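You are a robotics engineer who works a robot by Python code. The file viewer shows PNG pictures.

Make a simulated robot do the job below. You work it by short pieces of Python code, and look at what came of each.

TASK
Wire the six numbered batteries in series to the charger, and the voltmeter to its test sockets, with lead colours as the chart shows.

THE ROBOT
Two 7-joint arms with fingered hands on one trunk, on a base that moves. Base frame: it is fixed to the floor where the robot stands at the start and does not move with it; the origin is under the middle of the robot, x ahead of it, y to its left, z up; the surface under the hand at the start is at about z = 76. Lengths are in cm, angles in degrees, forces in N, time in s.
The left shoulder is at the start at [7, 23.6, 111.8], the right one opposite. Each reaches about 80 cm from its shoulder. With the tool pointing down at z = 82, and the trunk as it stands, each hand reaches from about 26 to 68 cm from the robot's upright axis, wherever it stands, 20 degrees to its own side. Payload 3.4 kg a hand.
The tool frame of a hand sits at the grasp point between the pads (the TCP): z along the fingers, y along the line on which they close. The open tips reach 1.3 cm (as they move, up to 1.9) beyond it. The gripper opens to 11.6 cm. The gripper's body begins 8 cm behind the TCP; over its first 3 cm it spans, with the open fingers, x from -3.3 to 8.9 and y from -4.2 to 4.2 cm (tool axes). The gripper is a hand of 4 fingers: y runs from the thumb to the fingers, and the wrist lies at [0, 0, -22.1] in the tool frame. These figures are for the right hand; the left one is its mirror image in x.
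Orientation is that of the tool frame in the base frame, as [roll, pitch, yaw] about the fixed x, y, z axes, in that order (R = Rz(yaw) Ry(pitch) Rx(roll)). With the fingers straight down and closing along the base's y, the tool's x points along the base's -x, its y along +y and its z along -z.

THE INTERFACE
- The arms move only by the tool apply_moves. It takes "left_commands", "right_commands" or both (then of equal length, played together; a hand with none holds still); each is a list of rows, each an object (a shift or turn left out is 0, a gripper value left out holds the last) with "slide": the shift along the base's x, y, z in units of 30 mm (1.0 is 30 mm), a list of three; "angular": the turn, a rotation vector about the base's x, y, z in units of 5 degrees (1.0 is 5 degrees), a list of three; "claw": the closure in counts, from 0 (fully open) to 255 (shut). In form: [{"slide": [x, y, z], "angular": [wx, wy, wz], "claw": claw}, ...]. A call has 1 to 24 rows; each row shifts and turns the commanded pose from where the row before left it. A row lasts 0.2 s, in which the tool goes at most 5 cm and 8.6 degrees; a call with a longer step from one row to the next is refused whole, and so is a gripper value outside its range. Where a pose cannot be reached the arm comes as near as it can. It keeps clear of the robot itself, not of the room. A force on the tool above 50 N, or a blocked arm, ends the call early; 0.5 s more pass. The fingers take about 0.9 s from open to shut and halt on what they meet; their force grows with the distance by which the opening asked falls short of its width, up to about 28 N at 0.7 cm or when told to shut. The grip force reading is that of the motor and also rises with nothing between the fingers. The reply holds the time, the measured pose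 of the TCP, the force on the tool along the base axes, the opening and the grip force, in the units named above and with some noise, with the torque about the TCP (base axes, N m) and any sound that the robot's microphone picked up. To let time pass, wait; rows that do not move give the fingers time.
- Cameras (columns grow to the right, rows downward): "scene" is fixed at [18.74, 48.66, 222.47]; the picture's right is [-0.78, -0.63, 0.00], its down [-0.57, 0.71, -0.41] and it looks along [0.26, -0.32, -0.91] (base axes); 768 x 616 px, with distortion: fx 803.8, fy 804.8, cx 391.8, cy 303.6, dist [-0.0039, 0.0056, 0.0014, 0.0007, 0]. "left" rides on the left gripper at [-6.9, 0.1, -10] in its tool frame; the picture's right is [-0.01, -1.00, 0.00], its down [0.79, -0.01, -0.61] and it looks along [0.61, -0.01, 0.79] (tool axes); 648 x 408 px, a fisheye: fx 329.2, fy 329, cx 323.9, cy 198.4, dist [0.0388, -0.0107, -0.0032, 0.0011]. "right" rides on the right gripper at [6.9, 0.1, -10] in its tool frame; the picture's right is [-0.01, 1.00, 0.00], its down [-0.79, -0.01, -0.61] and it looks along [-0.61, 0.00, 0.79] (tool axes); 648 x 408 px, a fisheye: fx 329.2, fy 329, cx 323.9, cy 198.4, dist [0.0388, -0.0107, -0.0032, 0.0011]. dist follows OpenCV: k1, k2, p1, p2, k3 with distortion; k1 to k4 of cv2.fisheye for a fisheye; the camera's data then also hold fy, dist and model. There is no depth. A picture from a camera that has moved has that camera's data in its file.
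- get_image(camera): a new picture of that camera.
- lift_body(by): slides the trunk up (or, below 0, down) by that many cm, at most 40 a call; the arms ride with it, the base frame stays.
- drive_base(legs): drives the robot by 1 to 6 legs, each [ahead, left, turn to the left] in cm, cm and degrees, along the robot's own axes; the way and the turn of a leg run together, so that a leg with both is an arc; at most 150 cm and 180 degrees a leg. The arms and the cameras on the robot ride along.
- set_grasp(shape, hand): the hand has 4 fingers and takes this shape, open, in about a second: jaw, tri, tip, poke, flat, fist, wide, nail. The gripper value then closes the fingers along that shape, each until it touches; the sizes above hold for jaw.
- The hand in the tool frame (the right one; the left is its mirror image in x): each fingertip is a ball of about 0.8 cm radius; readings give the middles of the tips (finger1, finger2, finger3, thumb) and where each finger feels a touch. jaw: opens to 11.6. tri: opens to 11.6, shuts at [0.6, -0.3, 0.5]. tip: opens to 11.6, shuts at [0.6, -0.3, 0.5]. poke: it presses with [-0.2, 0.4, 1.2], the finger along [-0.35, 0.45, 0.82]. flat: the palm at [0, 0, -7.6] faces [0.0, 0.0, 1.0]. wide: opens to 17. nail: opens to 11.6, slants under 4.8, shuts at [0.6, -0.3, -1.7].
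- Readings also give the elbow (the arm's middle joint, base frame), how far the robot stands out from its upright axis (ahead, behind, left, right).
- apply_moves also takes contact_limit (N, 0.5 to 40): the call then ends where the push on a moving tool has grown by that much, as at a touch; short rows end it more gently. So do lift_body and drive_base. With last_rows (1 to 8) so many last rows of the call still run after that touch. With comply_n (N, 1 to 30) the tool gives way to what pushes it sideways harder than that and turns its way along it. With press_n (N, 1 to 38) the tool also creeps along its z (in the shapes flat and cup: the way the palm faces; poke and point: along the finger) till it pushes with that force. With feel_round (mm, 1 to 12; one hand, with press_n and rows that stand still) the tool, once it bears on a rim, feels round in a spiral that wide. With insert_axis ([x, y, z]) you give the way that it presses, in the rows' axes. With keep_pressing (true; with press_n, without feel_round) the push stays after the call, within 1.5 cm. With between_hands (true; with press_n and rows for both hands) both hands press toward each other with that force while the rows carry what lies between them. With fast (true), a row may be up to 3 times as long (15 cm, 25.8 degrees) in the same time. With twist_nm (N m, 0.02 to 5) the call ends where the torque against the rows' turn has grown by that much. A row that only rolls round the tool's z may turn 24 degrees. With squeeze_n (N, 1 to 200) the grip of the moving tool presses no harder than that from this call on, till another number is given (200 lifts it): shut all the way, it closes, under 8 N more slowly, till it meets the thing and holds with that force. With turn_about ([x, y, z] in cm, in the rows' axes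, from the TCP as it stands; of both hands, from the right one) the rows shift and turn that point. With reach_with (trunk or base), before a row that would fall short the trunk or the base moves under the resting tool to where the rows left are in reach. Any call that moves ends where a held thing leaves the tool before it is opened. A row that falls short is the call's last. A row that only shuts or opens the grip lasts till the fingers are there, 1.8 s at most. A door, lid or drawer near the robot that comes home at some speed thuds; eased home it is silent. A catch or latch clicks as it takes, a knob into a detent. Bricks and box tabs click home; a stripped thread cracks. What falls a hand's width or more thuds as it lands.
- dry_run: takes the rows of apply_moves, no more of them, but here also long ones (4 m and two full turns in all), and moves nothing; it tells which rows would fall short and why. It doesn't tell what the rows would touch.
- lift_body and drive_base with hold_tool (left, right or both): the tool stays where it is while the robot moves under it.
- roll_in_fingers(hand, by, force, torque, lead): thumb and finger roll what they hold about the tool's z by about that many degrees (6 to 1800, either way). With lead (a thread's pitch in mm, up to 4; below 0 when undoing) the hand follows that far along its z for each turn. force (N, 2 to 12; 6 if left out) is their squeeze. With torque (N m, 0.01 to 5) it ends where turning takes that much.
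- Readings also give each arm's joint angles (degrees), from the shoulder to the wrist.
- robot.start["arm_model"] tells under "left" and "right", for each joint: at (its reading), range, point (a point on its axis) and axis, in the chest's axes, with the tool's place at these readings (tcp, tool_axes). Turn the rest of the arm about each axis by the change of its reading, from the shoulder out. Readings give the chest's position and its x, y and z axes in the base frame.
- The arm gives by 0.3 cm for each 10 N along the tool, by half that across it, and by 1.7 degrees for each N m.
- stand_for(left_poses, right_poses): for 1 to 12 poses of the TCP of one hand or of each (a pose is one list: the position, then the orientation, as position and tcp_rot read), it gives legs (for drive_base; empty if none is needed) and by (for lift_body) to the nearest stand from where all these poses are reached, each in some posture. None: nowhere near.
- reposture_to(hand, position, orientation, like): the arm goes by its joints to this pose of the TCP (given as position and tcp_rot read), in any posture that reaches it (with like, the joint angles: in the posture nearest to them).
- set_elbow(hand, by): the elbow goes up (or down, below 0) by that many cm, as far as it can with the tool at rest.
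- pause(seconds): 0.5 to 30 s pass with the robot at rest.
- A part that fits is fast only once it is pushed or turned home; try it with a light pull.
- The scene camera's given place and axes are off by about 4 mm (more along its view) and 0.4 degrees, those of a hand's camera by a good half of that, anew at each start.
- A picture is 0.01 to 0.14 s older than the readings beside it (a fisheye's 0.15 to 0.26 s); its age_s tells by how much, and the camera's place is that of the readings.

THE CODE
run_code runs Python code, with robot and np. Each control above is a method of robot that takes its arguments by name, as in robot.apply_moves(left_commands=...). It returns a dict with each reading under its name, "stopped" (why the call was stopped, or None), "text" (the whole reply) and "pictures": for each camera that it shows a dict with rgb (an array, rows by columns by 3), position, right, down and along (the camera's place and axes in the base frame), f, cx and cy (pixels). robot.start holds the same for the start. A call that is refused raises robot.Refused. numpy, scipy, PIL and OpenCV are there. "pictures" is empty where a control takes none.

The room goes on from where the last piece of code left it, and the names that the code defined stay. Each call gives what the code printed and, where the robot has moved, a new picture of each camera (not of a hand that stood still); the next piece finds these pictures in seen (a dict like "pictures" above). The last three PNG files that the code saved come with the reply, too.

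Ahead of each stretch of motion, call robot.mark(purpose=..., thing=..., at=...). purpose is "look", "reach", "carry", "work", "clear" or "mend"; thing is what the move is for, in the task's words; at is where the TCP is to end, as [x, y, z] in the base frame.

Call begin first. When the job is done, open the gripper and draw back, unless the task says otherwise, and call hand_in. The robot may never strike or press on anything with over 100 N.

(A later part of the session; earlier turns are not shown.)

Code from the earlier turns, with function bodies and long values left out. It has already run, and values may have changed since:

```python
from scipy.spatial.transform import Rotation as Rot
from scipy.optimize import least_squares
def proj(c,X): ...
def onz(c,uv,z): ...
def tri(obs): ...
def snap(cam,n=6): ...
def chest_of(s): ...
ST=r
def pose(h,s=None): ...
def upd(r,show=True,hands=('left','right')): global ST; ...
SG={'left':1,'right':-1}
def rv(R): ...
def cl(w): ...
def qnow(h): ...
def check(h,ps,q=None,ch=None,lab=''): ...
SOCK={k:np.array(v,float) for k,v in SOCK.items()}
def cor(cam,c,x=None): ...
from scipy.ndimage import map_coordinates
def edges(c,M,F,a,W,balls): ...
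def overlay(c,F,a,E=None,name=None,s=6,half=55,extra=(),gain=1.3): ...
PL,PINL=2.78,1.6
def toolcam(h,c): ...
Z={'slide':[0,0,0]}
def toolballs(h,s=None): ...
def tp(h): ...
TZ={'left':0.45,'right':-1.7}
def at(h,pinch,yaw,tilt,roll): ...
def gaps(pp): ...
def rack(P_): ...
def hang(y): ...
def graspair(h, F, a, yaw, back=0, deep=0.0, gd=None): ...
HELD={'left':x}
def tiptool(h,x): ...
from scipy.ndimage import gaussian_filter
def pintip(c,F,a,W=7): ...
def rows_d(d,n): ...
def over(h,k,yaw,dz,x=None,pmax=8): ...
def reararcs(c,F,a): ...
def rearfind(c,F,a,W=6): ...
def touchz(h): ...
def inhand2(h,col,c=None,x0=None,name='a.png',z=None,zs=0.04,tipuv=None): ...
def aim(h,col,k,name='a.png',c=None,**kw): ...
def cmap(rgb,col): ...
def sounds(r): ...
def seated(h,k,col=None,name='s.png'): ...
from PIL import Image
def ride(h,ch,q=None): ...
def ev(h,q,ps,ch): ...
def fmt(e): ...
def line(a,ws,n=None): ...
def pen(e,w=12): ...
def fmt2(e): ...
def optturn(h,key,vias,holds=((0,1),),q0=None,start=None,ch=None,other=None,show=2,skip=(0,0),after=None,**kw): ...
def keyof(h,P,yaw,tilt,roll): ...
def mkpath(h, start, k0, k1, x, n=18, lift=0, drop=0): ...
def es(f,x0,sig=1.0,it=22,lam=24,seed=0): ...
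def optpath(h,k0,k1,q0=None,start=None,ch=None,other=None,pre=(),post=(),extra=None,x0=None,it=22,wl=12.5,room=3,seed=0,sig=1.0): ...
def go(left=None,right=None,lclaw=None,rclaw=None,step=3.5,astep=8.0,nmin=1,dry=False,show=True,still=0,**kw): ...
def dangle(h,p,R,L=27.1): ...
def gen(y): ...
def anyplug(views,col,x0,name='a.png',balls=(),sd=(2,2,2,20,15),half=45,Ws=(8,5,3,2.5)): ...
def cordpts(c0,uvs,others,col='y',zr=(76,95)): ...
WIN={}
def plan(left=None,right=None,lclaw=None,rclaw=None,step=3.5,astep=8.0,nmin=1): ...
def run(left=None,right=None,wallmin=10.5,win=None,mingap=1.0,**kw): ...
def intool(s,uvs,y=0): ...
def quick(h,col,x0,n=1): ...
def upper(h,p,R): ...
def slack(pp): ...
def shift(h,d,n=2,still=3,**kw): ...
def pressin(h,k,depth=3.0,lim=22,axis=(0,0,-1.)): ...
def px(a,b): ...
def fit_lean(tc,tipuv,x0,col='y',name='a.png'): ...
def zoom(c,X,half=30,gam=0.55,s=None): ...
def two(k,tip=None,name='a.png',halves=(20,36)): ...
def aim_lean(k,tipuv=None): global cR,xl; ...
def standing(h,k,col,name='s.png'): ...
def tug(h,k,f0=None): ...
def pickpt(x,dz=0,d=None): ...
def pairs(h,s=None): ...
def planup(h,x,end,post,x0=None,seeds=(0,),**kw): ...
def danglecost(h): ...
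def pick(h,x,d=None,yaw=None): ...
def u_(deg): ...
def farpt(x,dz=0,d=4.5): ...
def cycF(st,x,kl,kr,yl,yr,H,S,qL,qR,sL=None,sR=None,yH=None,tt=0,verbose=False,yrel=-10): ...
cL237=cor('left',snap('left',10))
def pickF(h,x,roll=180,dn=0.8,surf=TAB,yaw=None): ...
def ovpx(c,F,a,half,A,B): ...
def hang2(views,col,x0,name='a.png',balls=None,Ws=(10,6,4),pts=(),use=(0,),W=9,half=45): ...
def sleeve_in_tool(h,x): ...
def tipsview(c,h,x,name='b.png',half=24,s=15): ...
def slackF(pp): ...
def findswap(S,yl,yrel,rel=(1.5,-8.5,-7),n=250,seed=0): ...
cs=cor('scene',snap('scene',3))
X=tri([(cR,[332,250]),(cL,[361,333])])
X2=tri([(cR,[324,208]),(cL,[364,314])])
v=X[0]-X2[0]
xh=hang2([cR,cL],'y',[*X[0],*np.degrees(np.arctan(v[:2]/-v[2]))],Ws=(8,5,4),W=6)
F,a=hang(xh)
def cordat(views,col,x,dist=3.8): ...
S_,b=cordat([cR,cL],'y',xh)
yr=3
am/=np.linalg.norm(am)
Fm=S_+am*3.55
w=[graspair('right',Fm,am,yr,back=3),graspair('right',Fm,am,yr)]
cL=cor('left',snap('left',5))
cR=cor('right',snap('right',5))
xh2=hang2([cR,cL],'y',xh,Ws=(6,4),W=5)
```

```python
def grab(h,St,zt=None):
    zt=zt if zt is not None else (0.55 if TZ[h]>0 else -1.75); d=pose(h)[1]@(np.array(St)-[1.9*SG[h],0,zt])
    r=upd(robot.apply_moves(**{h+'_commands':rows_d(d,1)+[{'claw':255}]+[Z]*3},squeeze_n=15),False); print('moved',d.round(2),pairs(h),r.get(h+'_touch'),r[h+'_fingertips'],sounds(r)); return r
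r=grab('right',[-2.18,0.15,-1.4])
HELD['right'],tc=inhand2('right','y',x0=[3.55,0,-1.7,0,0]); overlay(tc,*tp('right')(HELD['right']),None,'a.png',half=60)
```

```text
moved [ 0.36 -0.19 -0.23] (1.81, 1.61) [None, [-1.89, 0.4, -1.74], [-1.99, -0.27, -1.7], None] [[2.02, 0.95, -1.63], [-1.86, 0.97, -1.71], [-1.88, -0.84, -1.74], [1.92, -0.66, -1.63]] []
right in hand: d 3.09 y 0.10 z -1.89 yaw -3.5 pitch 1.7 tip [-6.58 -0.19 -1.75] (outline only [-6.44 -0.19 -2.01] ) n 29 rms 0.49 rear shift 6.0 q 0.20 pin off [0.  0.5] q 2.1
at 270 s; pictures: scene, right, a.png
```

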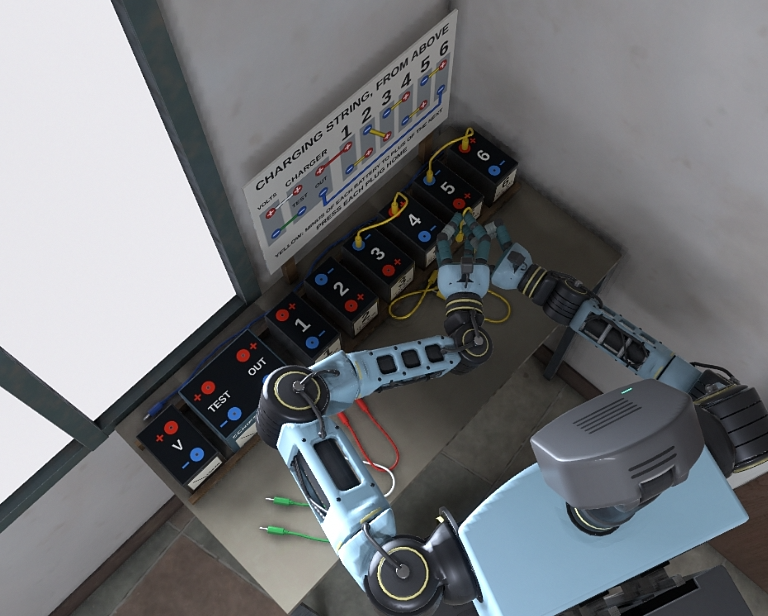

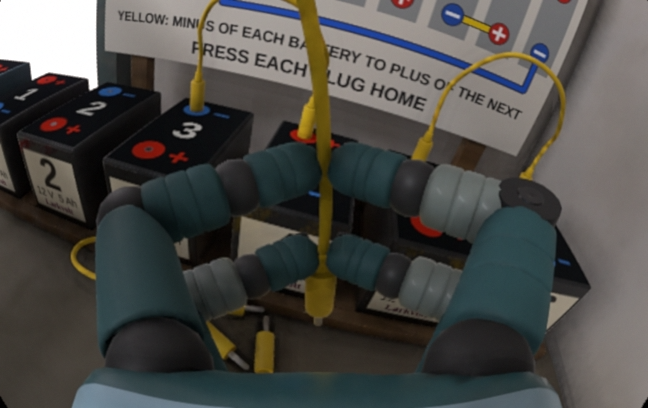

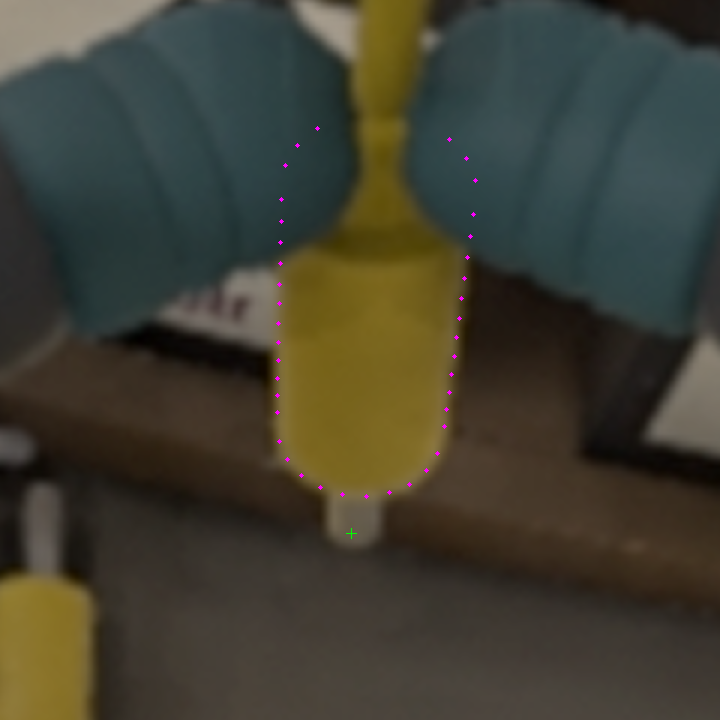

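```python
for i in range(2): HELD['right'],tc=inhand2('right','y',x0=HELD['right'] if i else [3.45,0.1,-1.72,-3.5,1])
HELD['left'],tc=inhand2('left','y',x0=HELD['left'])
def carry(kl,kr,yl,yr,dzl=0.6,dzr=0.6,n=120,seed=0,maxs=16.5,go_=True,thing=''):
    rng=np.random.default_rng(seed); eL=over('left',kl,yl,dzl); eR=over('right',kr,yr,dzr); res=[]
    def tipz(h,w):
        T=np.array([p_+R_@tiptool(h,HELD[h]) for p_,R_ in w]); Q=rack(T); top=np.where(Q[:,1]>24,86.0,85.0); m=(Q[:,0]>58.5)&(np.linalg.norm(T[:,:2]-T[-1,:2],axis=1)>1.2); return (T[m,2]-top[m]).min() if m.any() else 9
    for i in range(n):
        W={}
        for h,e in (('left',eL),('right',eR)):
            p0,R0=pose(h); v=(p0+e[0])/2+rng.normal(0,1,3)*[1.5,2,2]; v[2]=max(v[2],e[0][2]+2); W[h]=[(v,Rot.from_rotvec(rv(e[1]@R0.T)*0.6).as_matrix()@R0),(e[0]+[0,0,2.0],e[1]),e]
        win={rng.choice(['left','right']):(rng.choice([0,0.15,0.3]),1)}
        WIN.update(win); out,pp,k=plan(W['left'],W['right'],step=2.5,astep=6); WIN.clear()
        g=gaps(pp); s=slack(pp).max(); tz=min(tipz(h,pp[h]) for h in pp); ln=sum(np.linalg.norm(np.diff([x[0] for x in pp[h]],axis=0),axis=1).sum() for h in pp)
        res.append((ln*0.3+k*0.3+max(0,min(3,g[-1])-g.min())*10+max(0,s-maxs)*10+max(0,1.5-tz)*10,W,win,g.min(),s,k,tz))
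    res.sort(key=lambda x:x[0]); b=res[0]; print('gap %.1f slack %.1f rows %d tip clearance %.1f'%b[3:],b[2])
    if not go_: return b
    assert b[4]<maxs+0.7 and b[6]>1.0
    robot.mark(purpose='carry',thing=thing,at=eL[0].round(1).tolist())
    return run(b[1]['left'],b[1]['right'],win=b[2],step=2.5,astep=6,still=3,mingap=0.9)
print(slack({'left':[pose('left')]}))
r=carry('4-','5+',-48,2,thing='yellow lead for 4- to 5+')
dl,a=aim('left','y','4-',name='a.png'); dr,a=aim('right','y','5+',name='b.png')
```

```text
right in hand: d 3.26 y 0.11 z -1.75 yaw -3.6 pitch 1.0 tip [-6.75 -0.2  -1.67] (outline only [-6.45 -0.19 -2.  ] ) n 29 rms 0.31 rear shift 6.0 q 0.20 pin off [0.   0.25] q 2.1
right in hand: d 3.08 y 0.10 z -1.89 yaw -3.5 pitch 1.7 tip [-6.57 -0.19 -1.76] (outline only [-6.43 -0.19 -2.02] ) n 29 rms 0.47 rear shift 6.0 q 0.19 pin off [0.  0.5] q 2.2
left in hand: d 3.52 y -0.06 z 0.57 yaw 1.4 pitch -0.4 tip [7.02 0.06 0.53] (outline only [6.88 0.07 0.34] ) n 30 rms 0.25 rear shift 2.6 q 0.24 pin off [ 0.75 -0.5 ] q 2.3
[14.96]
gap 1.6 slack 15.0 rows 7 tip clearance 2.6 {np.str_('left'): (np.float64(0.0), 1)}
 left q [  70    3 -116   63  -35  -55 -136] elb [ 45.  28. 109.] elb zmin 109 wall(elb,wrist) 72.1 46.8 wrist zmin 93 margin 17 err 0.0 dq 8
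 right q [ 37  26 -43  59  -9  15 137] elb [ 12. -18. 101.] elb zmin 97 wall(elb,wrist) 21.5 18.7 wrist zmin 91 margin 33 err 0.0 dq 8
 rows 7 hand gap 1.6
t 273.3 stopped: None
  left p [61.34, -14.05, 92.54] rot [-67.2, 88.6, -115.3] F [0.1, 1.2, 0.0] T [-0.01, 0.01, 0.0] w 0.0 gf 15.3
     q [69.6, 2.6, -116.0, 61.9, -35.8, -54.4, -136.5] elb [45.01, 28.02, 109.18] tips [[-1.95, 0.69, 0.63], [1.87, 0.94, 0.64], [1.93, -0.8, 0.61], [-1.85, -1.01, 0.57]]
  right p [62.65, -24.3, 91.97] rot [118.2, -86.2, 64.0] F [-0.4, 0.8, -1.0] T [0.0, -0.01, 0.02] w 0.0 gf 6.7
     q [36.3, 25.8, -41.3, 59.2, -12.9, 15.7, 139.8] elb [12.02, -18.02, 100.77] tips [[1.95, 0.97, -1.68], [-1.86, 0.97, -1.71], [-1.88, -0.84, -1.74], [1.92, -0.66, -1.63]]
    left_mean force: [0.5, 0.28, 0.18]
    left_touch: [-, [1.92, 0.34, 0.61], [1.88, -0.37, 0.63], -]
    right_mean force: [0.33, -0.25, -0.44]
    right_touch: [-, [-1.9, 0.42, -1.66], [-1.95, -0.25, -1.75], -]
    left joints allow a turn about the tool's z of: [50.0, -330.0]
    right joints allow a turn about the tool's z of: [80.0, -340.0]
    stands out: [72.0, 26.3, 30.0, 41.3]
    chest position: [6.63, 23.0, 119.99]
left in hand: d 3.55 y -0.06 z 0.60 yaw 1.1 pitch -0.3 tip [7.05 0.04 0.57] (outline only [6.78 0.04 0.21] ) n 30 rms 0.30 rear shift 4.8 q 0.26 pin off [-1.5  1. ] q 1.3
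tip [ 61.69 -14.53  85.62] axis [ 0.   -0.01 -1.  ] socket seen (array([ 61.85, -14.42,  85.02]), 1.21, 0.92) map [ 61.78 -14.39  85.02] => socket-tip [ 0.15  0.11 -0.61]
right in hand: d 2.80 y 0.07 z -1.90 yaw -3.0 pitch -0.9 tip [-6.29 -0.16 -1.97] (outline only [-6.2  -0.16 -2.22] ) n 27 rms 0.52 rear shift 6.0 q 0.14 pin off [2.5  2.75] q 1.3
tip [ 60.36 -24.56  85.61] axis [-0.05 -0.01 -1.  ] socket seen (array([ 60.76, -24.6 ,  85.02]), 1.2, 0.81) map [ 60.95 -24.56  85.02] => socket-tip [ 0.41 -0.04 -0.59]
at 273 s; pictures: scene, right, left, a.png, b.png
```

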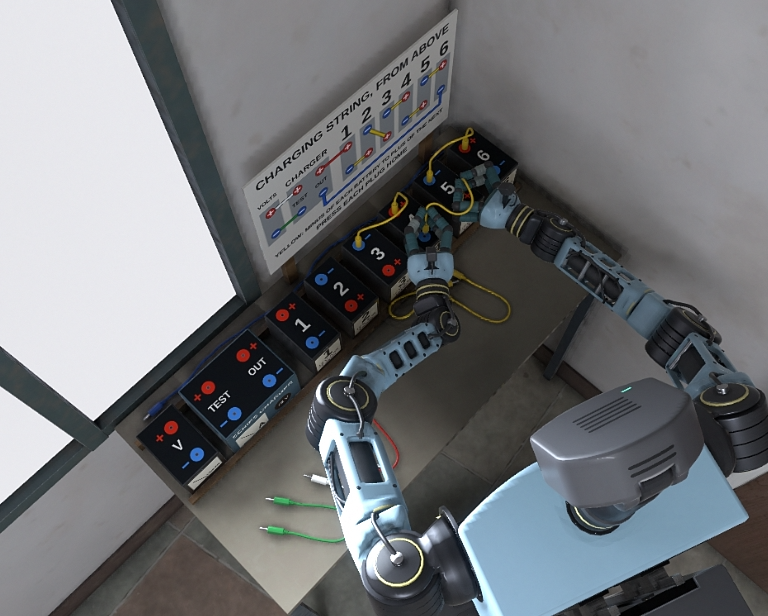

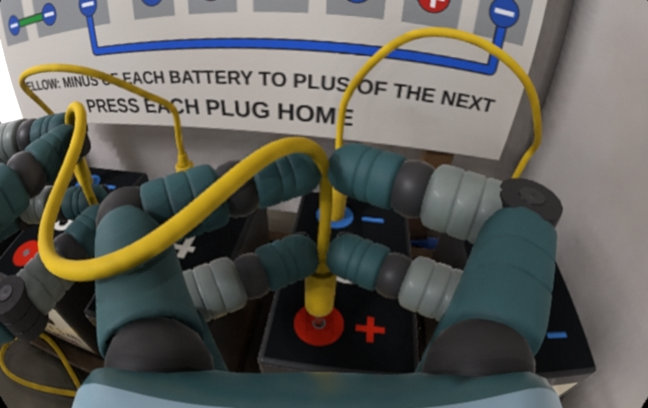

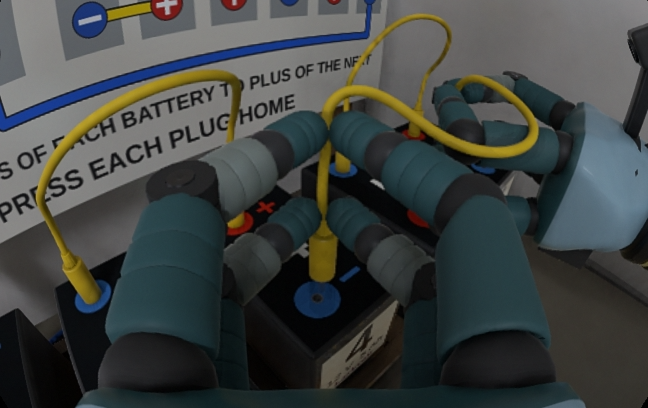

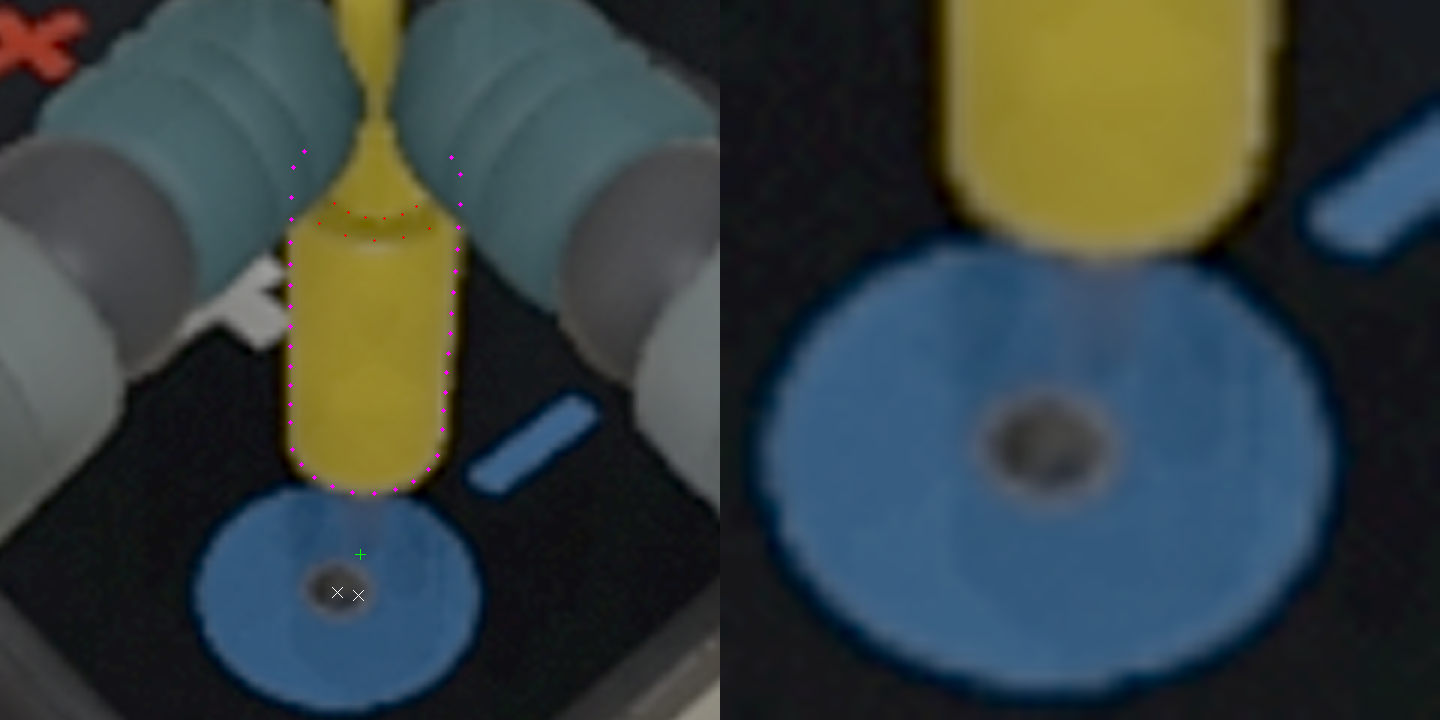

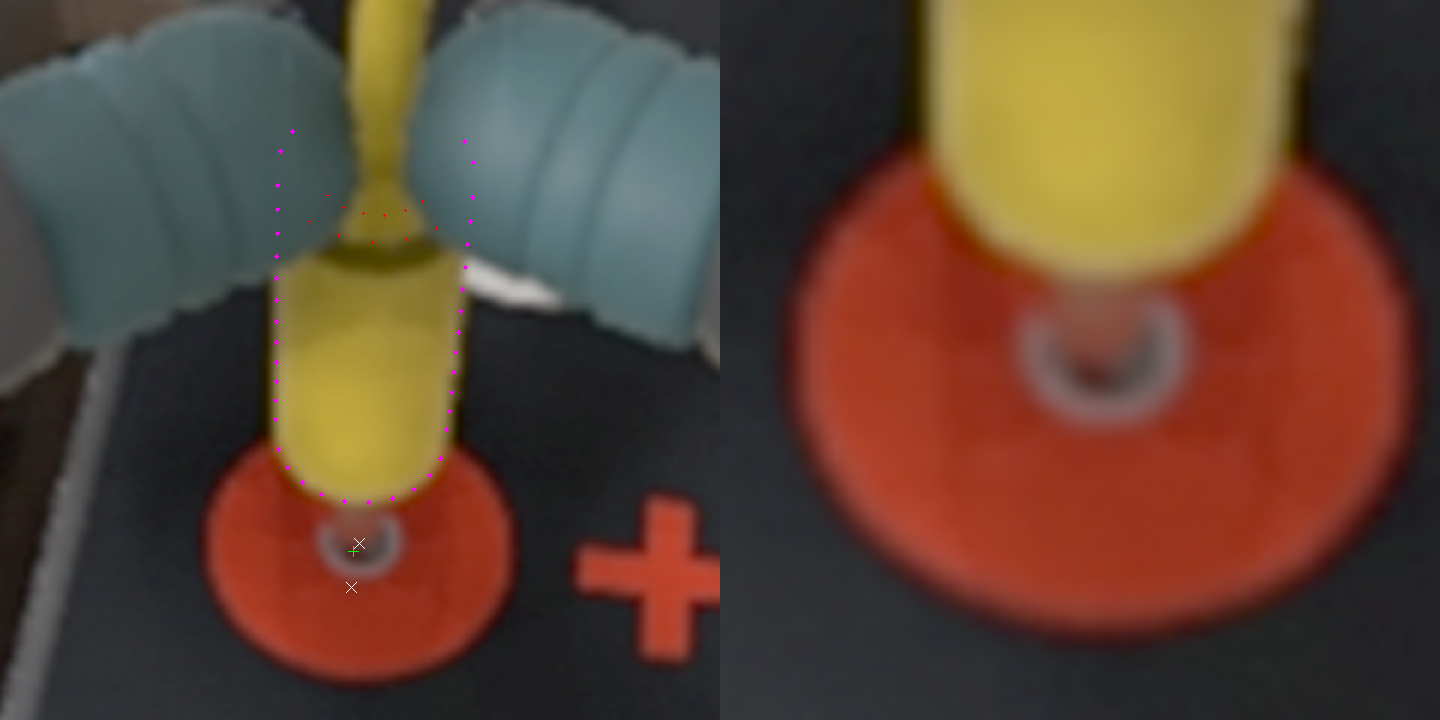

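```python
def fitplug2(views,col,x0,topose,prior=None,Ws=(6,4,3),balls=(),bs=1.0):
    x=np.r_[np.array(x0,float),np.zeros(len(views))]; n0=len(x0); Ms=[cmap(c['rgb'],col) for c in views]
    for W in Ws:
        F,a=topose(x[:n0]); E=[edges(c,M,F,a,W if c['model']=='fisheye' else min(W,2.5),balls) for c,M in zip(views,Ms)]
        def res(y):
            F2,a2=topose(y[:n0]); Rr=Rot.align_vectors([a2],[a])[0].as_matrix(); r=[]
            for j,(c,(P_,uv,n,tag)) in enumerate(zip(views,E)):
                if len(P_): r.append((((proj(c,(P_-F)@Rr.T+F2).reshape(-1,2)-uv)*n).sum(1)+y[n0+j])/0.6)
            r.append(y[n0:]/bs)
            if prior is not None: r.append(prior(y[:n0]))
            return np.concatenate(r)
        s=least_squares(res,x,loss='soft_l1',f_scale=max(W/3,1)); x=s.x
    s.bias=x[n0:]; return x[:n0],E,s
def inhand2(h,col,c=None,x0=None,name='a.png',z=None,zs=0.04,tipuv=None):
    c=c or snap(h,6); tc=cor(h,toolcam(h,c)); x0=np.array(x0,float); x0[2]=touchz(h)[2] if z is None else z; x0[0]=3.5
    balls=[(b,rb-0.1) for b,rb in toolballs(h)]; pr=lambda y:(y-x0)/[0.25,0.5,zs,20,12]
    x,E,s=fitplug2([tc],col,x0,tp(h),prior=pr,balls=balls,Ws=(9,6,4,3)); xa=x.copy()
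    uv,u,t,q=rearfind(tc,*tp(h)(x),W=5)
    def pr2(y):
        F,a=tp(h)(y); r=[pr(y)]
        if q>0.1 and abs(t)<4.9: r.append(np.tile([(proj(tc,reararcs(tc,F,a)[0][5])-uv)@u/0.7],6))
        if tipuv is not None: r.append(np.tile((proj(tc,F+a*(PINL-0.2))-tipuv)/0.8,3))
        return np.concatenate(r)
    x,E,s=fitplug2([tc],col,x,tp(h),prior=pr2,balls=balls,Ws=(4,3,2.5)); F,a=tp(h)(x); pu,pq=pintip(tc,F,a,4)
    print(h,'in hand: d %.2f y %.2f z %.2f yaw %.1f pitch %.1f'%tuple(x),'tip',F+a*PINL,'n',len(E[0][0]),'rms %.2f bias %.2f rear shift %.1f q %.2f'%(0.6*np.sqrt(np.mean(s.fun**2)),s.bias[0],t,q),'pin off',pu-proj(tc,F+a*(PINL-0.2)),'q %.1f'%pq)
    return x,tc
HELD['right']=np.array([3.5,0.07,-1.7,-3,3]); dl,a=aim('left','y','4-',name='a.png'); dr,a=aim('right','y','5+',name='b.png')
```

```text
left in hand: d 3.59 y -0.07 z 0.62 yaw 1.2 pitch 0.3 tip [7.09 0.04 0.64] n 30 rms 0.23 bias 0.34 rear shift 3.0 q 0.27 pin off [-1.75  1.75] q 1.3
tip [ 61.74 -14.58  85.59] axis [ 0.01 -0.01 -1.  ] socket seen (array([ 61.85, -14.42,  85.02]), 1.21, 0.92) map [ 61.78 -14.39  85.02] => socket-tip [ 0.1   0.16 -0.57]
right in hand: d 3.34 y 0.07 z -1.70 yaw -2.8 pitch 2.7 tip [-6.83 -0.17 -1.47] n 29 rms 0.18 bias 0.68 rear shift 0.8 q 0.55 pin off [0.75 3.25] q 1.4
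tip [ 60.84 -24.56  85.05] axis [ 0.02 -0.01 -1.  ] socket seen (array([ 60.76, -24.6 ,  85.02]), 1.2, 0.81) map [ 60.95 -24.56  85.02] => socket-tip [-0.08 -0.04 -0.03]
at 273 s; pictures: a.png, b.png
```

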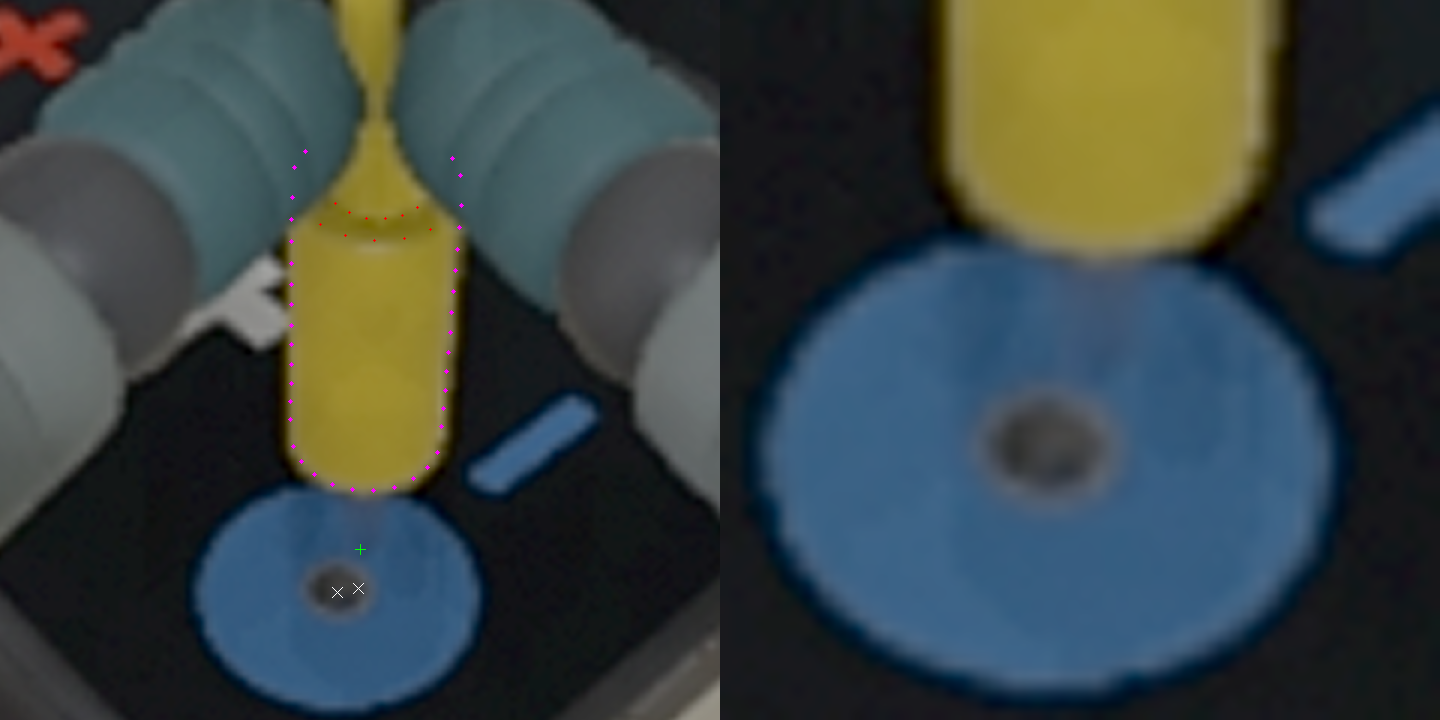

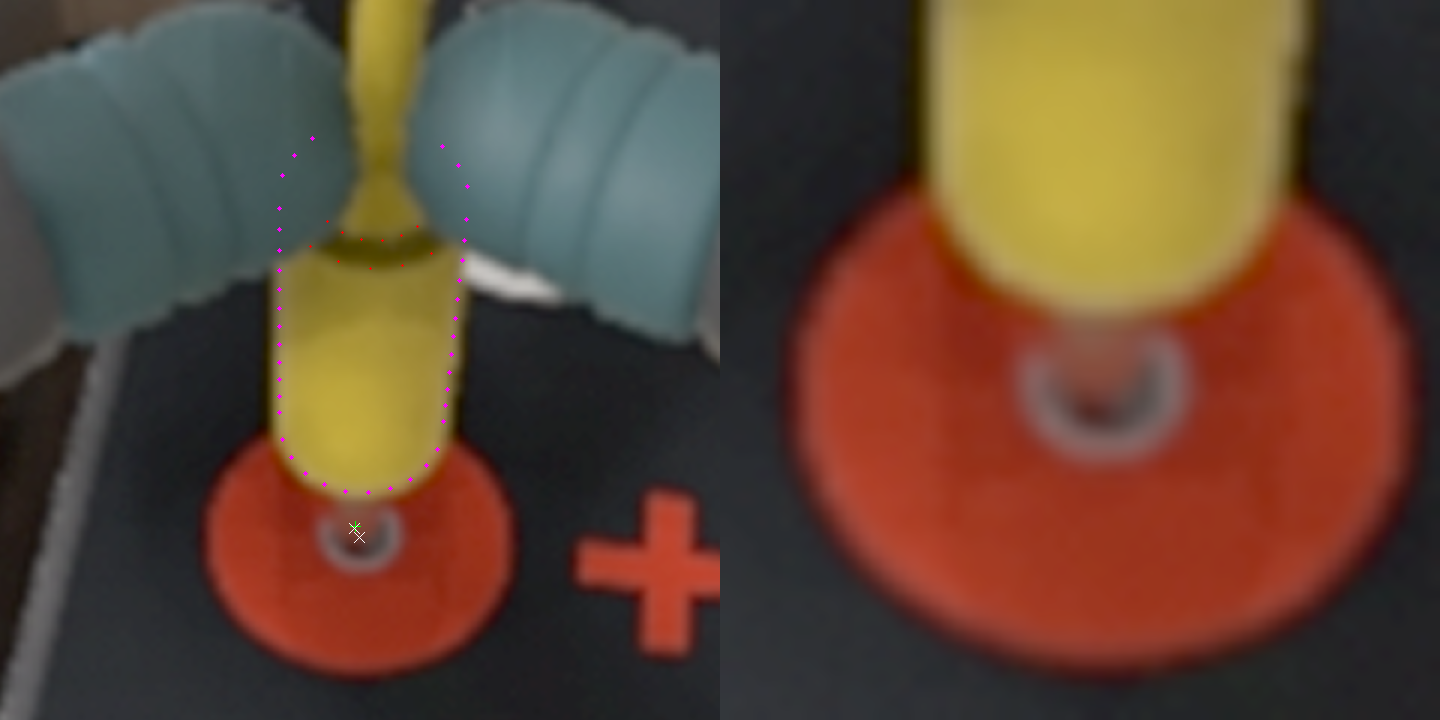

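```python
def both(dl,dr,n,still=0,**kw):
    o={}
    if dl is not None: o['left_commands']=rows_d(dl,n)+[Z]*still
    if dr is not None: o['right_commands']=rows_d(dr,n)+[Z]*still
    return upd(robot.apply_moves(**o,**kw),False)
def press2(dl,dr):
    r=both([dl[0],dl[1],0] and [0,0,dl[2]-2.72],[0,0,dr[2]-2.72],10,contact_limit=23)
    print('press: z',r['left_position'][2],r['right_position'][2],'F',r['left_ft_force'],r['right_ft_force'],sounds(r),r['stopped'],pairs('left'),pairs('right')); return r
def tug2(kl,kr,col):
    ul,ur=[0.058*ST[h+'_ft_force'][2]+0.55 for h in ('left','right')]
    r=both([0,0,ul],[0,0,ur],3,3); print('light pull',r['left_mean force'],r['right_mean force'],sounds(r))
    return seated('left',kl,col,'s.png'),seated('right',kr,col,'t.png')
robot.mark(purpose='work',thing='yellow plugs into 4- and 5+',at=(pose('left')[0]+[0,0,-2.2]).round(1).tolist())
shift('left',[0.12,0.14,dl[2]+0.25])
dl,a=aim('left','y','4-',name='a.png'); dr,a=aim('right','y','5+',name=None)
if np.hypot(*dl[:2])<0.12 and np.hypot(*dr[:2])<0.13:
    r=press2(dl,dr)
```

```text
left in hand: d 3.53 y -0.08 z 0.55 yaw 1.5 pitch 0.7 tip [7.03 0.05 0.62] n 30 rms 0.25 bias 0.23 rear shift 1.6 q 0.27 pin off [2.5 4. ] q 1.9
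tip [ 61.87 -14.22  85.37] axis [ 0.02 -0.01 -1.  ] socket seen (array([ 61.83, -14.41,  85.02]), 1.21, 0.83) map [ 61.78 -14.39  85.02] => socket-tip [-0.04 -0.19 -0.35]
right in hand: d 3.28 y 0.07 z -1.75 yaw -2.7 pitch 2.9 tip [-6.77 -0.16 -1.51] n 29 rms 0.20 bias 0.60 rear shift -0.4 q 0.56 pin off [1.   3.25] q 1.5
tip [ 60.81 -24.56  85.11] axis [ 0.02 -0.01 -1.  ] socket seen (array([ 60.77, -24.59,  85.02]), 1.2, 0.83) map [ 60.95 -24.56  85.02] => socket-tip [-0.04 -0.03 -0.1 ]
at 274 s; pictures: scene, left, a.png
```

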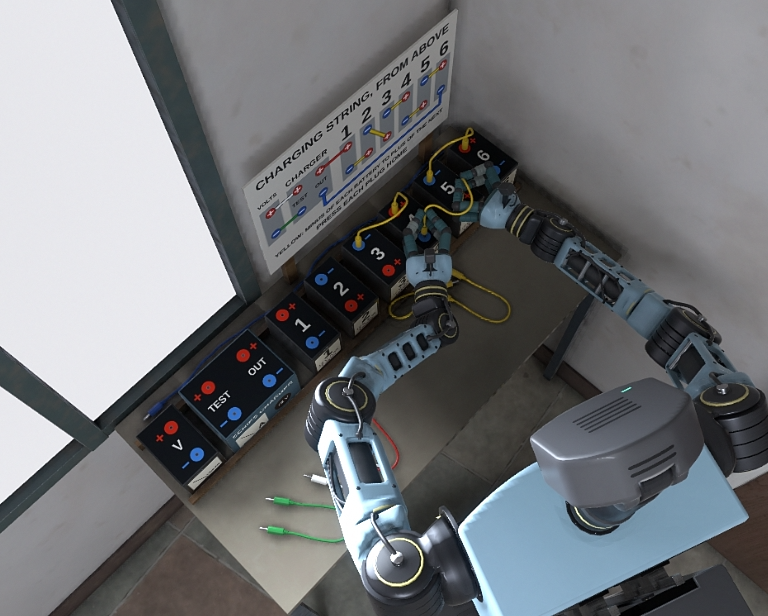

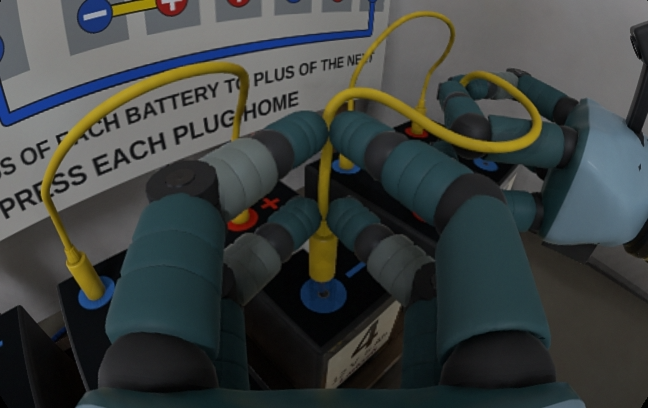

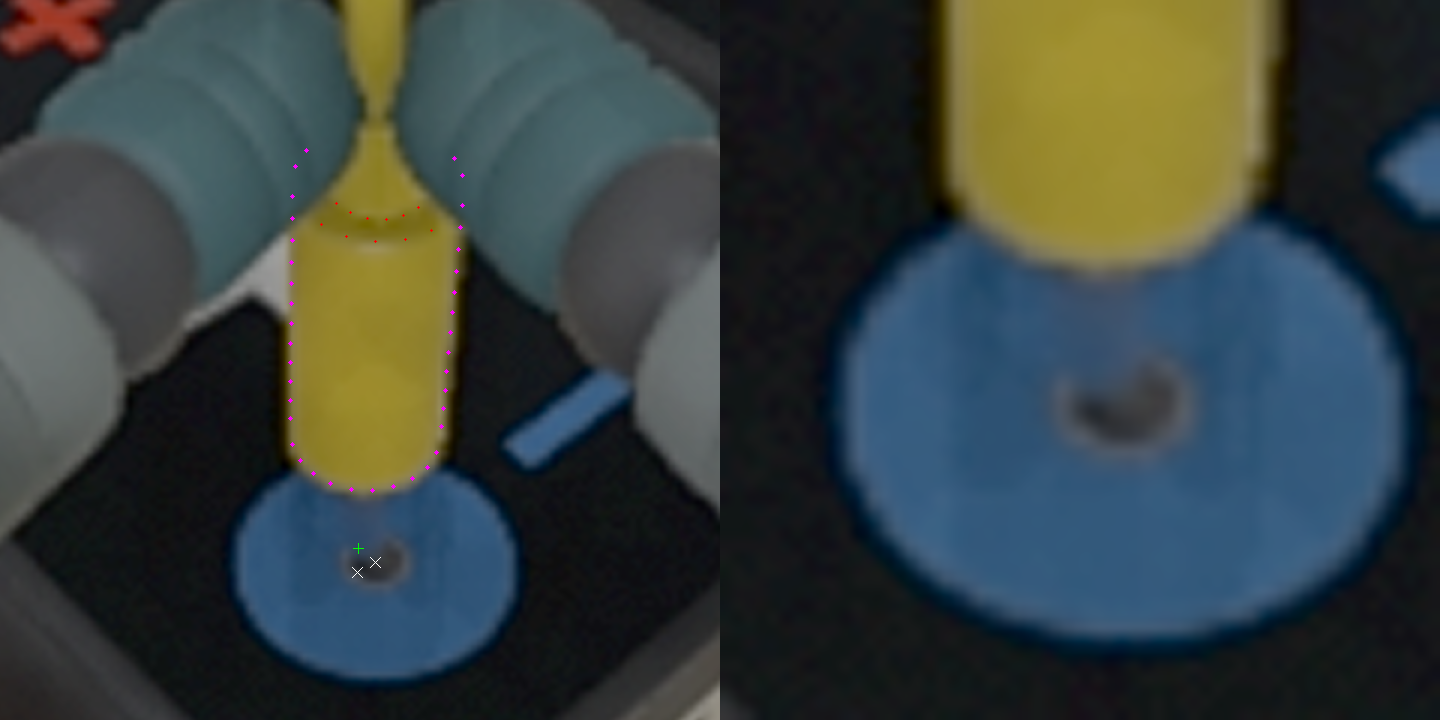

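```python
def press2(dl,dr,k=0.75):
    o={}
    for h,d in (('left',dl),('right',dr)):
        if d is not None: o[h+'_commands']=rows_d([d[0]*k,d[1]*k,0],1)+rows_d([0,0,d[2]-2.72],10)
    r=upd(robot.apply_moves(**o,contact_limit=23),False)
    print('press: z',r['left_position'][2],r['right_position'][2],'F',r['left_ft_force'],r['right_ft_force'],sounds(r),r['stopped'],pairs('left'),pairs('right')); return r
r=press2(dl,dr)
if ''.join(sounds(r)).count('snap')==2: print(tug2('4-','5+','y'))
```

```text
press: z 90.18 90.04 F [0.2, -1.7, 22.3] [2.1, -2.5, 15.8] ['heard: snap, snap'] None (1.74, 1.7) (1.81, 1.63)
light pull [-0.91, -0.94, -8.34] [0.43, 0.01, -7.12] []
4- gap under the plug 0.07 cm n 32
5+ gap under the plug 0.07 cm n 30
(np.float64(0.07481683060819985), np.float64(0.06785308820189315))
at 278 s; pictures: scene, right, left, s.png, t.png
```

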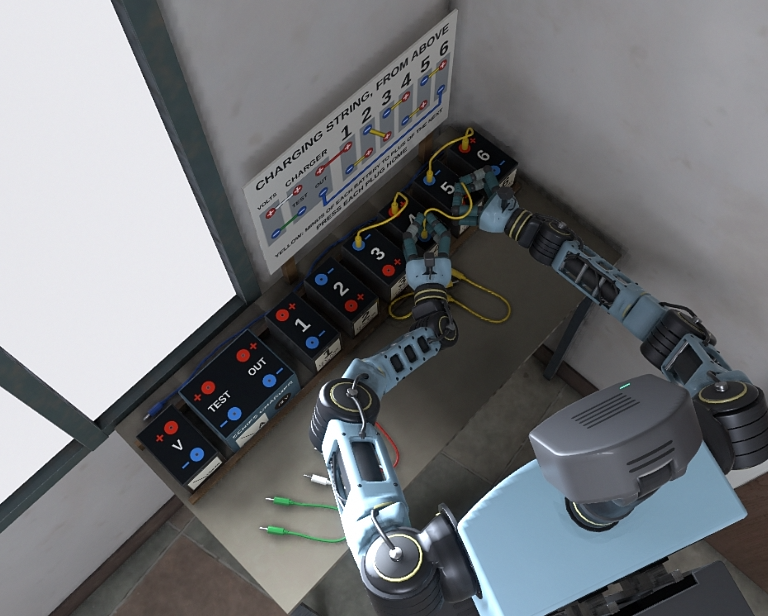

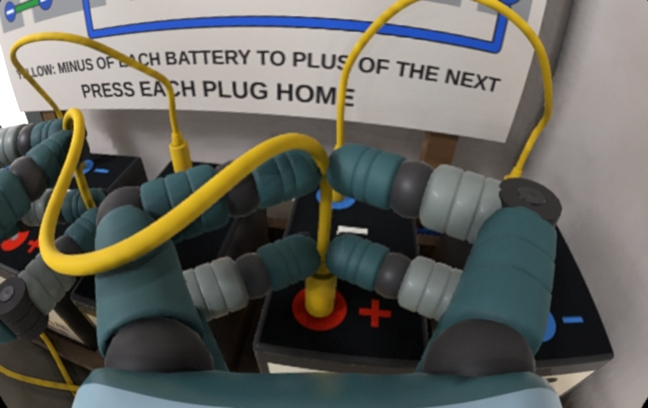

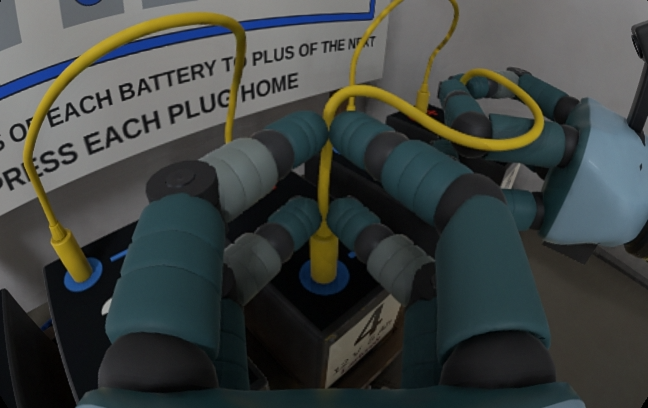

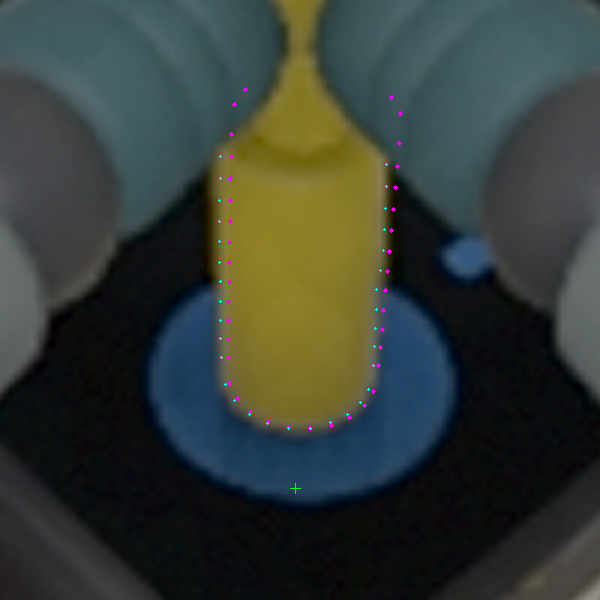

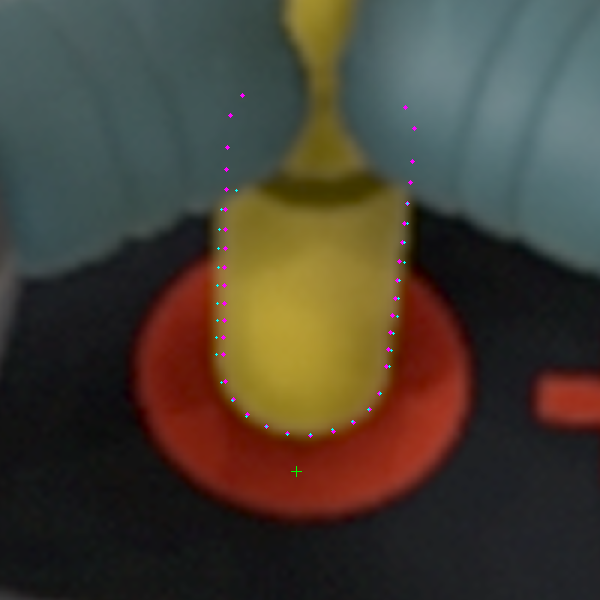

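```python
def tug2(kl,kr,col):
    ul,ur=[0.056*ST[h+'_ft_force'][2]+0.3 for h in ('left','right')]
    r=both([0,0,ul],[0,0,ur],3,3); print('light pull',r['left_mean force'],r['right_mean force'],sounds(r))
    return seated('left',kl,col,'s.png'),seated('right',kr,col,'t.png')
pts=[(700,312),(640,320),(520,335),(420,345),(320,365),(250,395),(205,440),(197,480),(225,525),(290,547),(360,532),(430,490),(490,435),(545,375),(590,320),(625,280)]
uvs=[np.array([230,250])+(np.array(p_)+0.5)/6-0.5 for p_ in pts]
M=gaussian_filter(cmap(cs['rgb'],'y'),0.5); loop=[]
for uv in uvs:
    zs=np.arange(76.1,80.5,0.03); X=np.array([onz(cL237,uv,z) for z in zs]); v=map_coordinates(M,proj(cs,X).T[::-1],order=1)
    pk=[i for i in range(1,len(v)-1) if v[i]>v[i-1] and v[i]>=v[i+1] and v[i]>20]
    print(uv.round(),[(X[i].round(2).tolist(),int(v[i])) for i in pk],'on table:',onz(cL237,uv,76.25).round(1))
print(cL237['position'],cs['position'])
im,_,_=zoom(cs,[56,-6,77],45,gam=0.7); Image.fromarray(im).save('a.png')
```

```text
[346. 302.] [([55.07, -10.14, 77.54], 40)] on table: [ 55.6 -10.9  76.2]
[336. 303.] [([55.6, -8.85, 78.05], 41)] on table: [56.4 -9.8 76.2]
[316. 305.] [([57.34, -7.15, 77.45], 39)] on table: [57.9 -7.7 76.2]
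[300. 307.] [([58.35, -5.32, 77.9], 44)] on table: [59.2 -6.  76.2]
[283. 310.] [([59.03, -3.31, 78.53], 38)] on table: [60.3 -4.2 76.2]
[271. 315.] [([59.53, -1.9, 78.35], 47)] on table: [60.7 -2.6 76.2]
[264. 323.] [([59.53, -0.7, 77.96], 36)] on table: [60.5 -1.2 76.2]
[262. 330.] [([59.1, -0.1, 77.63], 34), ([58.68, 0.11, 78.41], 34)] on table: [59.8 -0.5 76.2]
[267. 337.] [([58.3, -0.05, 76.94], 37), ([57.87, 0.17, 77.78], 38), ([57.43, 0.4, 78.65], 37)] on table: [58.6 -0.2 76.2]
[278. 341.] [([55.61, 0.19, 80.03], 48)] on table: [57.4 -0.9 76.2]
[290. 338.] [([55.32, -1.14, 79.31], 58)] on table: [56.7 -2.1 76.2]
[301. 331.] [([55.17, -2.71, 79.16], 48)] on table: [56.5 -3.8 76.2]
[311. 322.] [([55.09, -4.18, 79.55], 42)] on table: [56.6 -5.5 76.2]
[320. 312.] [([55.57, -6.1, 79.01], 43)] on table: [56.8 -7.4 76.2]
[328. 303.] [([56.08, -7.88, 78.56], 52)] on table: [57.2 -9.1 76.2]
[334. 296.] [([56.32, -9.16, 78.44], 39)] on table: [ 57.4 -10.4  76.2]
[ 40.69   8.98 111.7 ] [ 18.5   48.75 223.06]
at 278 s; pictures: a.png
```

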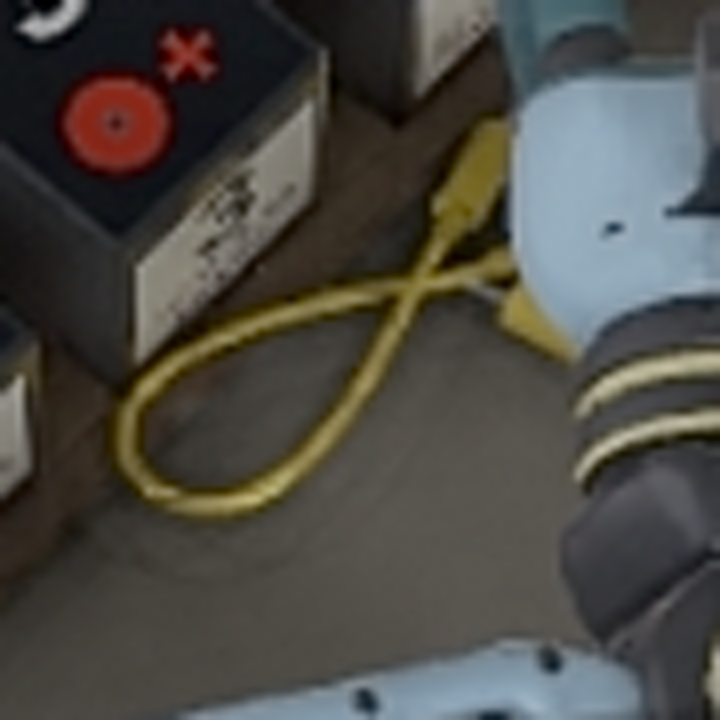

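```python
ch=chest_of(ST); pl,Rl=pose('left'); pr_,Rr=pose('right'); res=[]
for W_ in [(x,y,z) for x in (52,56,60) for y in (13,16) for z in (92,98)]:
  for yw in (-25,-35,-45):
    w=line((pl,Rl),[(pl-Rl[:,2]*7,Rl),at('left',W_,yw,90,180)]); e1=ev('left',qnow('left'),w,ch)
    w2=line(w[-1],[at('left',(47,6,91),-42,90,180),at('left',(50,3,91),-42,90,180),at('left',(54,8,103),-42,90,180),at('left',SOCK['2-']+[0,0,9],-35,90,180),at('left',SOCK['2-']+[0,0,3],-35,90,180)]); e2=ev('left',e1['q'],w2,ch)
    res.append((pen(e1)+pen(e2)+0.02*(e1['tot']+e2['tot']),W_,yw,e1,e2))
res.sort(key=lambda x:x[0])
for r_ in res[:4]: print('%.0f'%r_[0],r_[1:3],'\n   ',fmt(r_[3]),'\n   ',fmt(r_[4]))
```

```text
18 ((52, 13, 92), -35) 
    q [  69   43 -130  127  -48  -95 -152] elb [ 49.  47. 110.] zmin 108 wall 73.9 margin 17 err 0.0 dq 12 
    q [  71   32 -120   83  -41  -63 -133] elb [ 49.  41. 110.] zmin 108 wall 84.2 margin 9 err 0.0 dq 9
19 ((56, 13, 92), -25) 
    q [  67   40 -123  121  -40  -99 -152] elb [ 49.  45. 110.] zmin 108 wall 73.8 margin 16 err 0.0 dq 12 
    q [  71   31 -120   83  -41  -64 -133] elb [ 49.  41. 111.] zmin 108 wall 83.9 margin 9 err 0.0 dq 9
19 ((60, 13, 92), -25) 
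    q [  70   43 -122  117  -38  -92 -150] elb [ 49.  46. 111.] zmin 108 wall 73.8 margin 22 err 0.0 dq 12 
    q [  71   32 -120   83  -41  -63 -133] elb [ 49.  41. 111.] zmin 108 wall 84.0 margin 9 err 0.0 dq 9
19 ((56, 13, 92), -35) 
    q [  72   47 -129  123  -47  -88 -148] elb [ 49.  48. 112.] zmin 108 wall 73.8 margin 18 err 0.0 dq 12 
    q [  71   32 -119   83  -41  -63 -133] elb [ 49.  41. 110.] zmin 108 wall 84.2 margin 9 err 0.0 dq 9
at 278 s; pictures: none, as the robot has not moved
```

```python
def release2(w=1.5):
    r=upd(robot.apply_moves(left_commands=[{'claw':cl(w)}],right_commands=[{'claw':cl(w)}]),False); return r
robot.mark(purpose='clear',thing='yellow plugs in 4- and 5+',at=[54,-24,91])
release2()
pl,Rl=pose('left'); pr_,Rr=pose('right')
r=run([(pl-Rl[:,2]*9.5,Rl)],[(pr_-Rr[:,2]*9.5,Rr)],step=2.4,mingap=0.5,show=False); print(r['left_ft_force'],r['right_ft_force'],sounds(r))
cL=cor('left',snap('left',4)); cR=cor('right',snap('right',4))
TZ['right']=-1.72
wl=[at('left',(52,13,92),-35,90,180)]
wr=[at('right',(47.5,-17,91),2,65,180),at('right',(49,-5,89),0,28,180),at('right',(52.5,0.2,84),0,10,180)]
robot.mark(purpose='mend',thing='fallen yellow lead, for 2- to 3+',at=wr[-1][0].round(1).tolist())
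r=run(wl,wr,lclaw=cl(2.8),rclaw=cl(2.3),win={'left':(0,0.6)},step=3.5,still=2,mingap=2)
cL=cor('left',snap('left',6)); cR=cor('right',snap('right',6))
```

```text
left q [  68   15 -119   87  -39  -70 -142] elb [ 47.  33. 108.] elb zmin 108 wall(elb,wrist) 73.4 46.8 wrist zmin 91 margin 28 err 0.0 dq 9
 right q [ 16  39 -32  82 -10  13 137] elb [  2. -19.  99.] elb zmin 99 wall(elb,wrist) 21.2 17.4 wrist zmin 91 margin 34 err 0.0 dq 8
 rows 4 hand gap 1.7
[0.9, 0.6, 0.1] [0.4, 1.2, -0.3] []
 left q [  68   43 -129  126  -48  -94 -152] elb [ 48.  47. 110.] elb zmin 109 wall(elb,wrist) 80.1 53.3 wrist zmin 91 margin 18 err 0.0 dq 8
 right q [ 66   7 -82  67  61 -76 123] elb [ 24. -13. 109.] elb zmin 102 wall(elb,wrist) 14.2 17.2 wrist zmin 92 margin 25 err 0.0 dq 17
 rows 10 hand gap 5.3
t 285.2 stopped: None
  left p [51.81, 13.34, 94.03] rot [-11.1, 89.8, -46.0] F [-0.5, 0.8, -0.4] T [0.01, -0.01, 0.01] w 2.83 gf 0.0
     q [68.4, 42.7, -128.9, 125.8, -48.0, -94.5, -151.7] elb [48.35, 46.93, 110.01] tips [[-1.99, 2.2, 0.46], [1.9, 2.16, 0.4], [1.94, -2.25, 0.5], [-1.86, -2.22, 0.5]]
  right p [54.61, 0.19, 82.54] rot [179.8, -9.9, 0.3] F [0.2, -0.5, -1.0] T [-0.03, -0.03, 0.07] w 2.29 gf 0.0
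     q [62.8, 7.2, -78.9, 67.4, 56.9, -77.6, 121.4] elb [23.28, -13.13, 107.92] tips [[1.96, 2.02, -1.64], [-1.99, 1.98, -1.73], [-1.89, -2.08, -1.71], [1.93, -1.88, -1.68]]
    left_mean force: [-0.11, -0.05, 0.02]
    right_mean force: [0.27, -0.18, -0.28]
    left joints allow a turn about the tool's z of: [30.0, -340.0]
    right joints allow a turn about the tool's z of: [70.0, -300.0]
    stands out: [60.4, 26.3, 48.0, 31.1]
    chest position: [6.61, 23.13, 119.88]
at 285 s; pictures: scene, right, left
```

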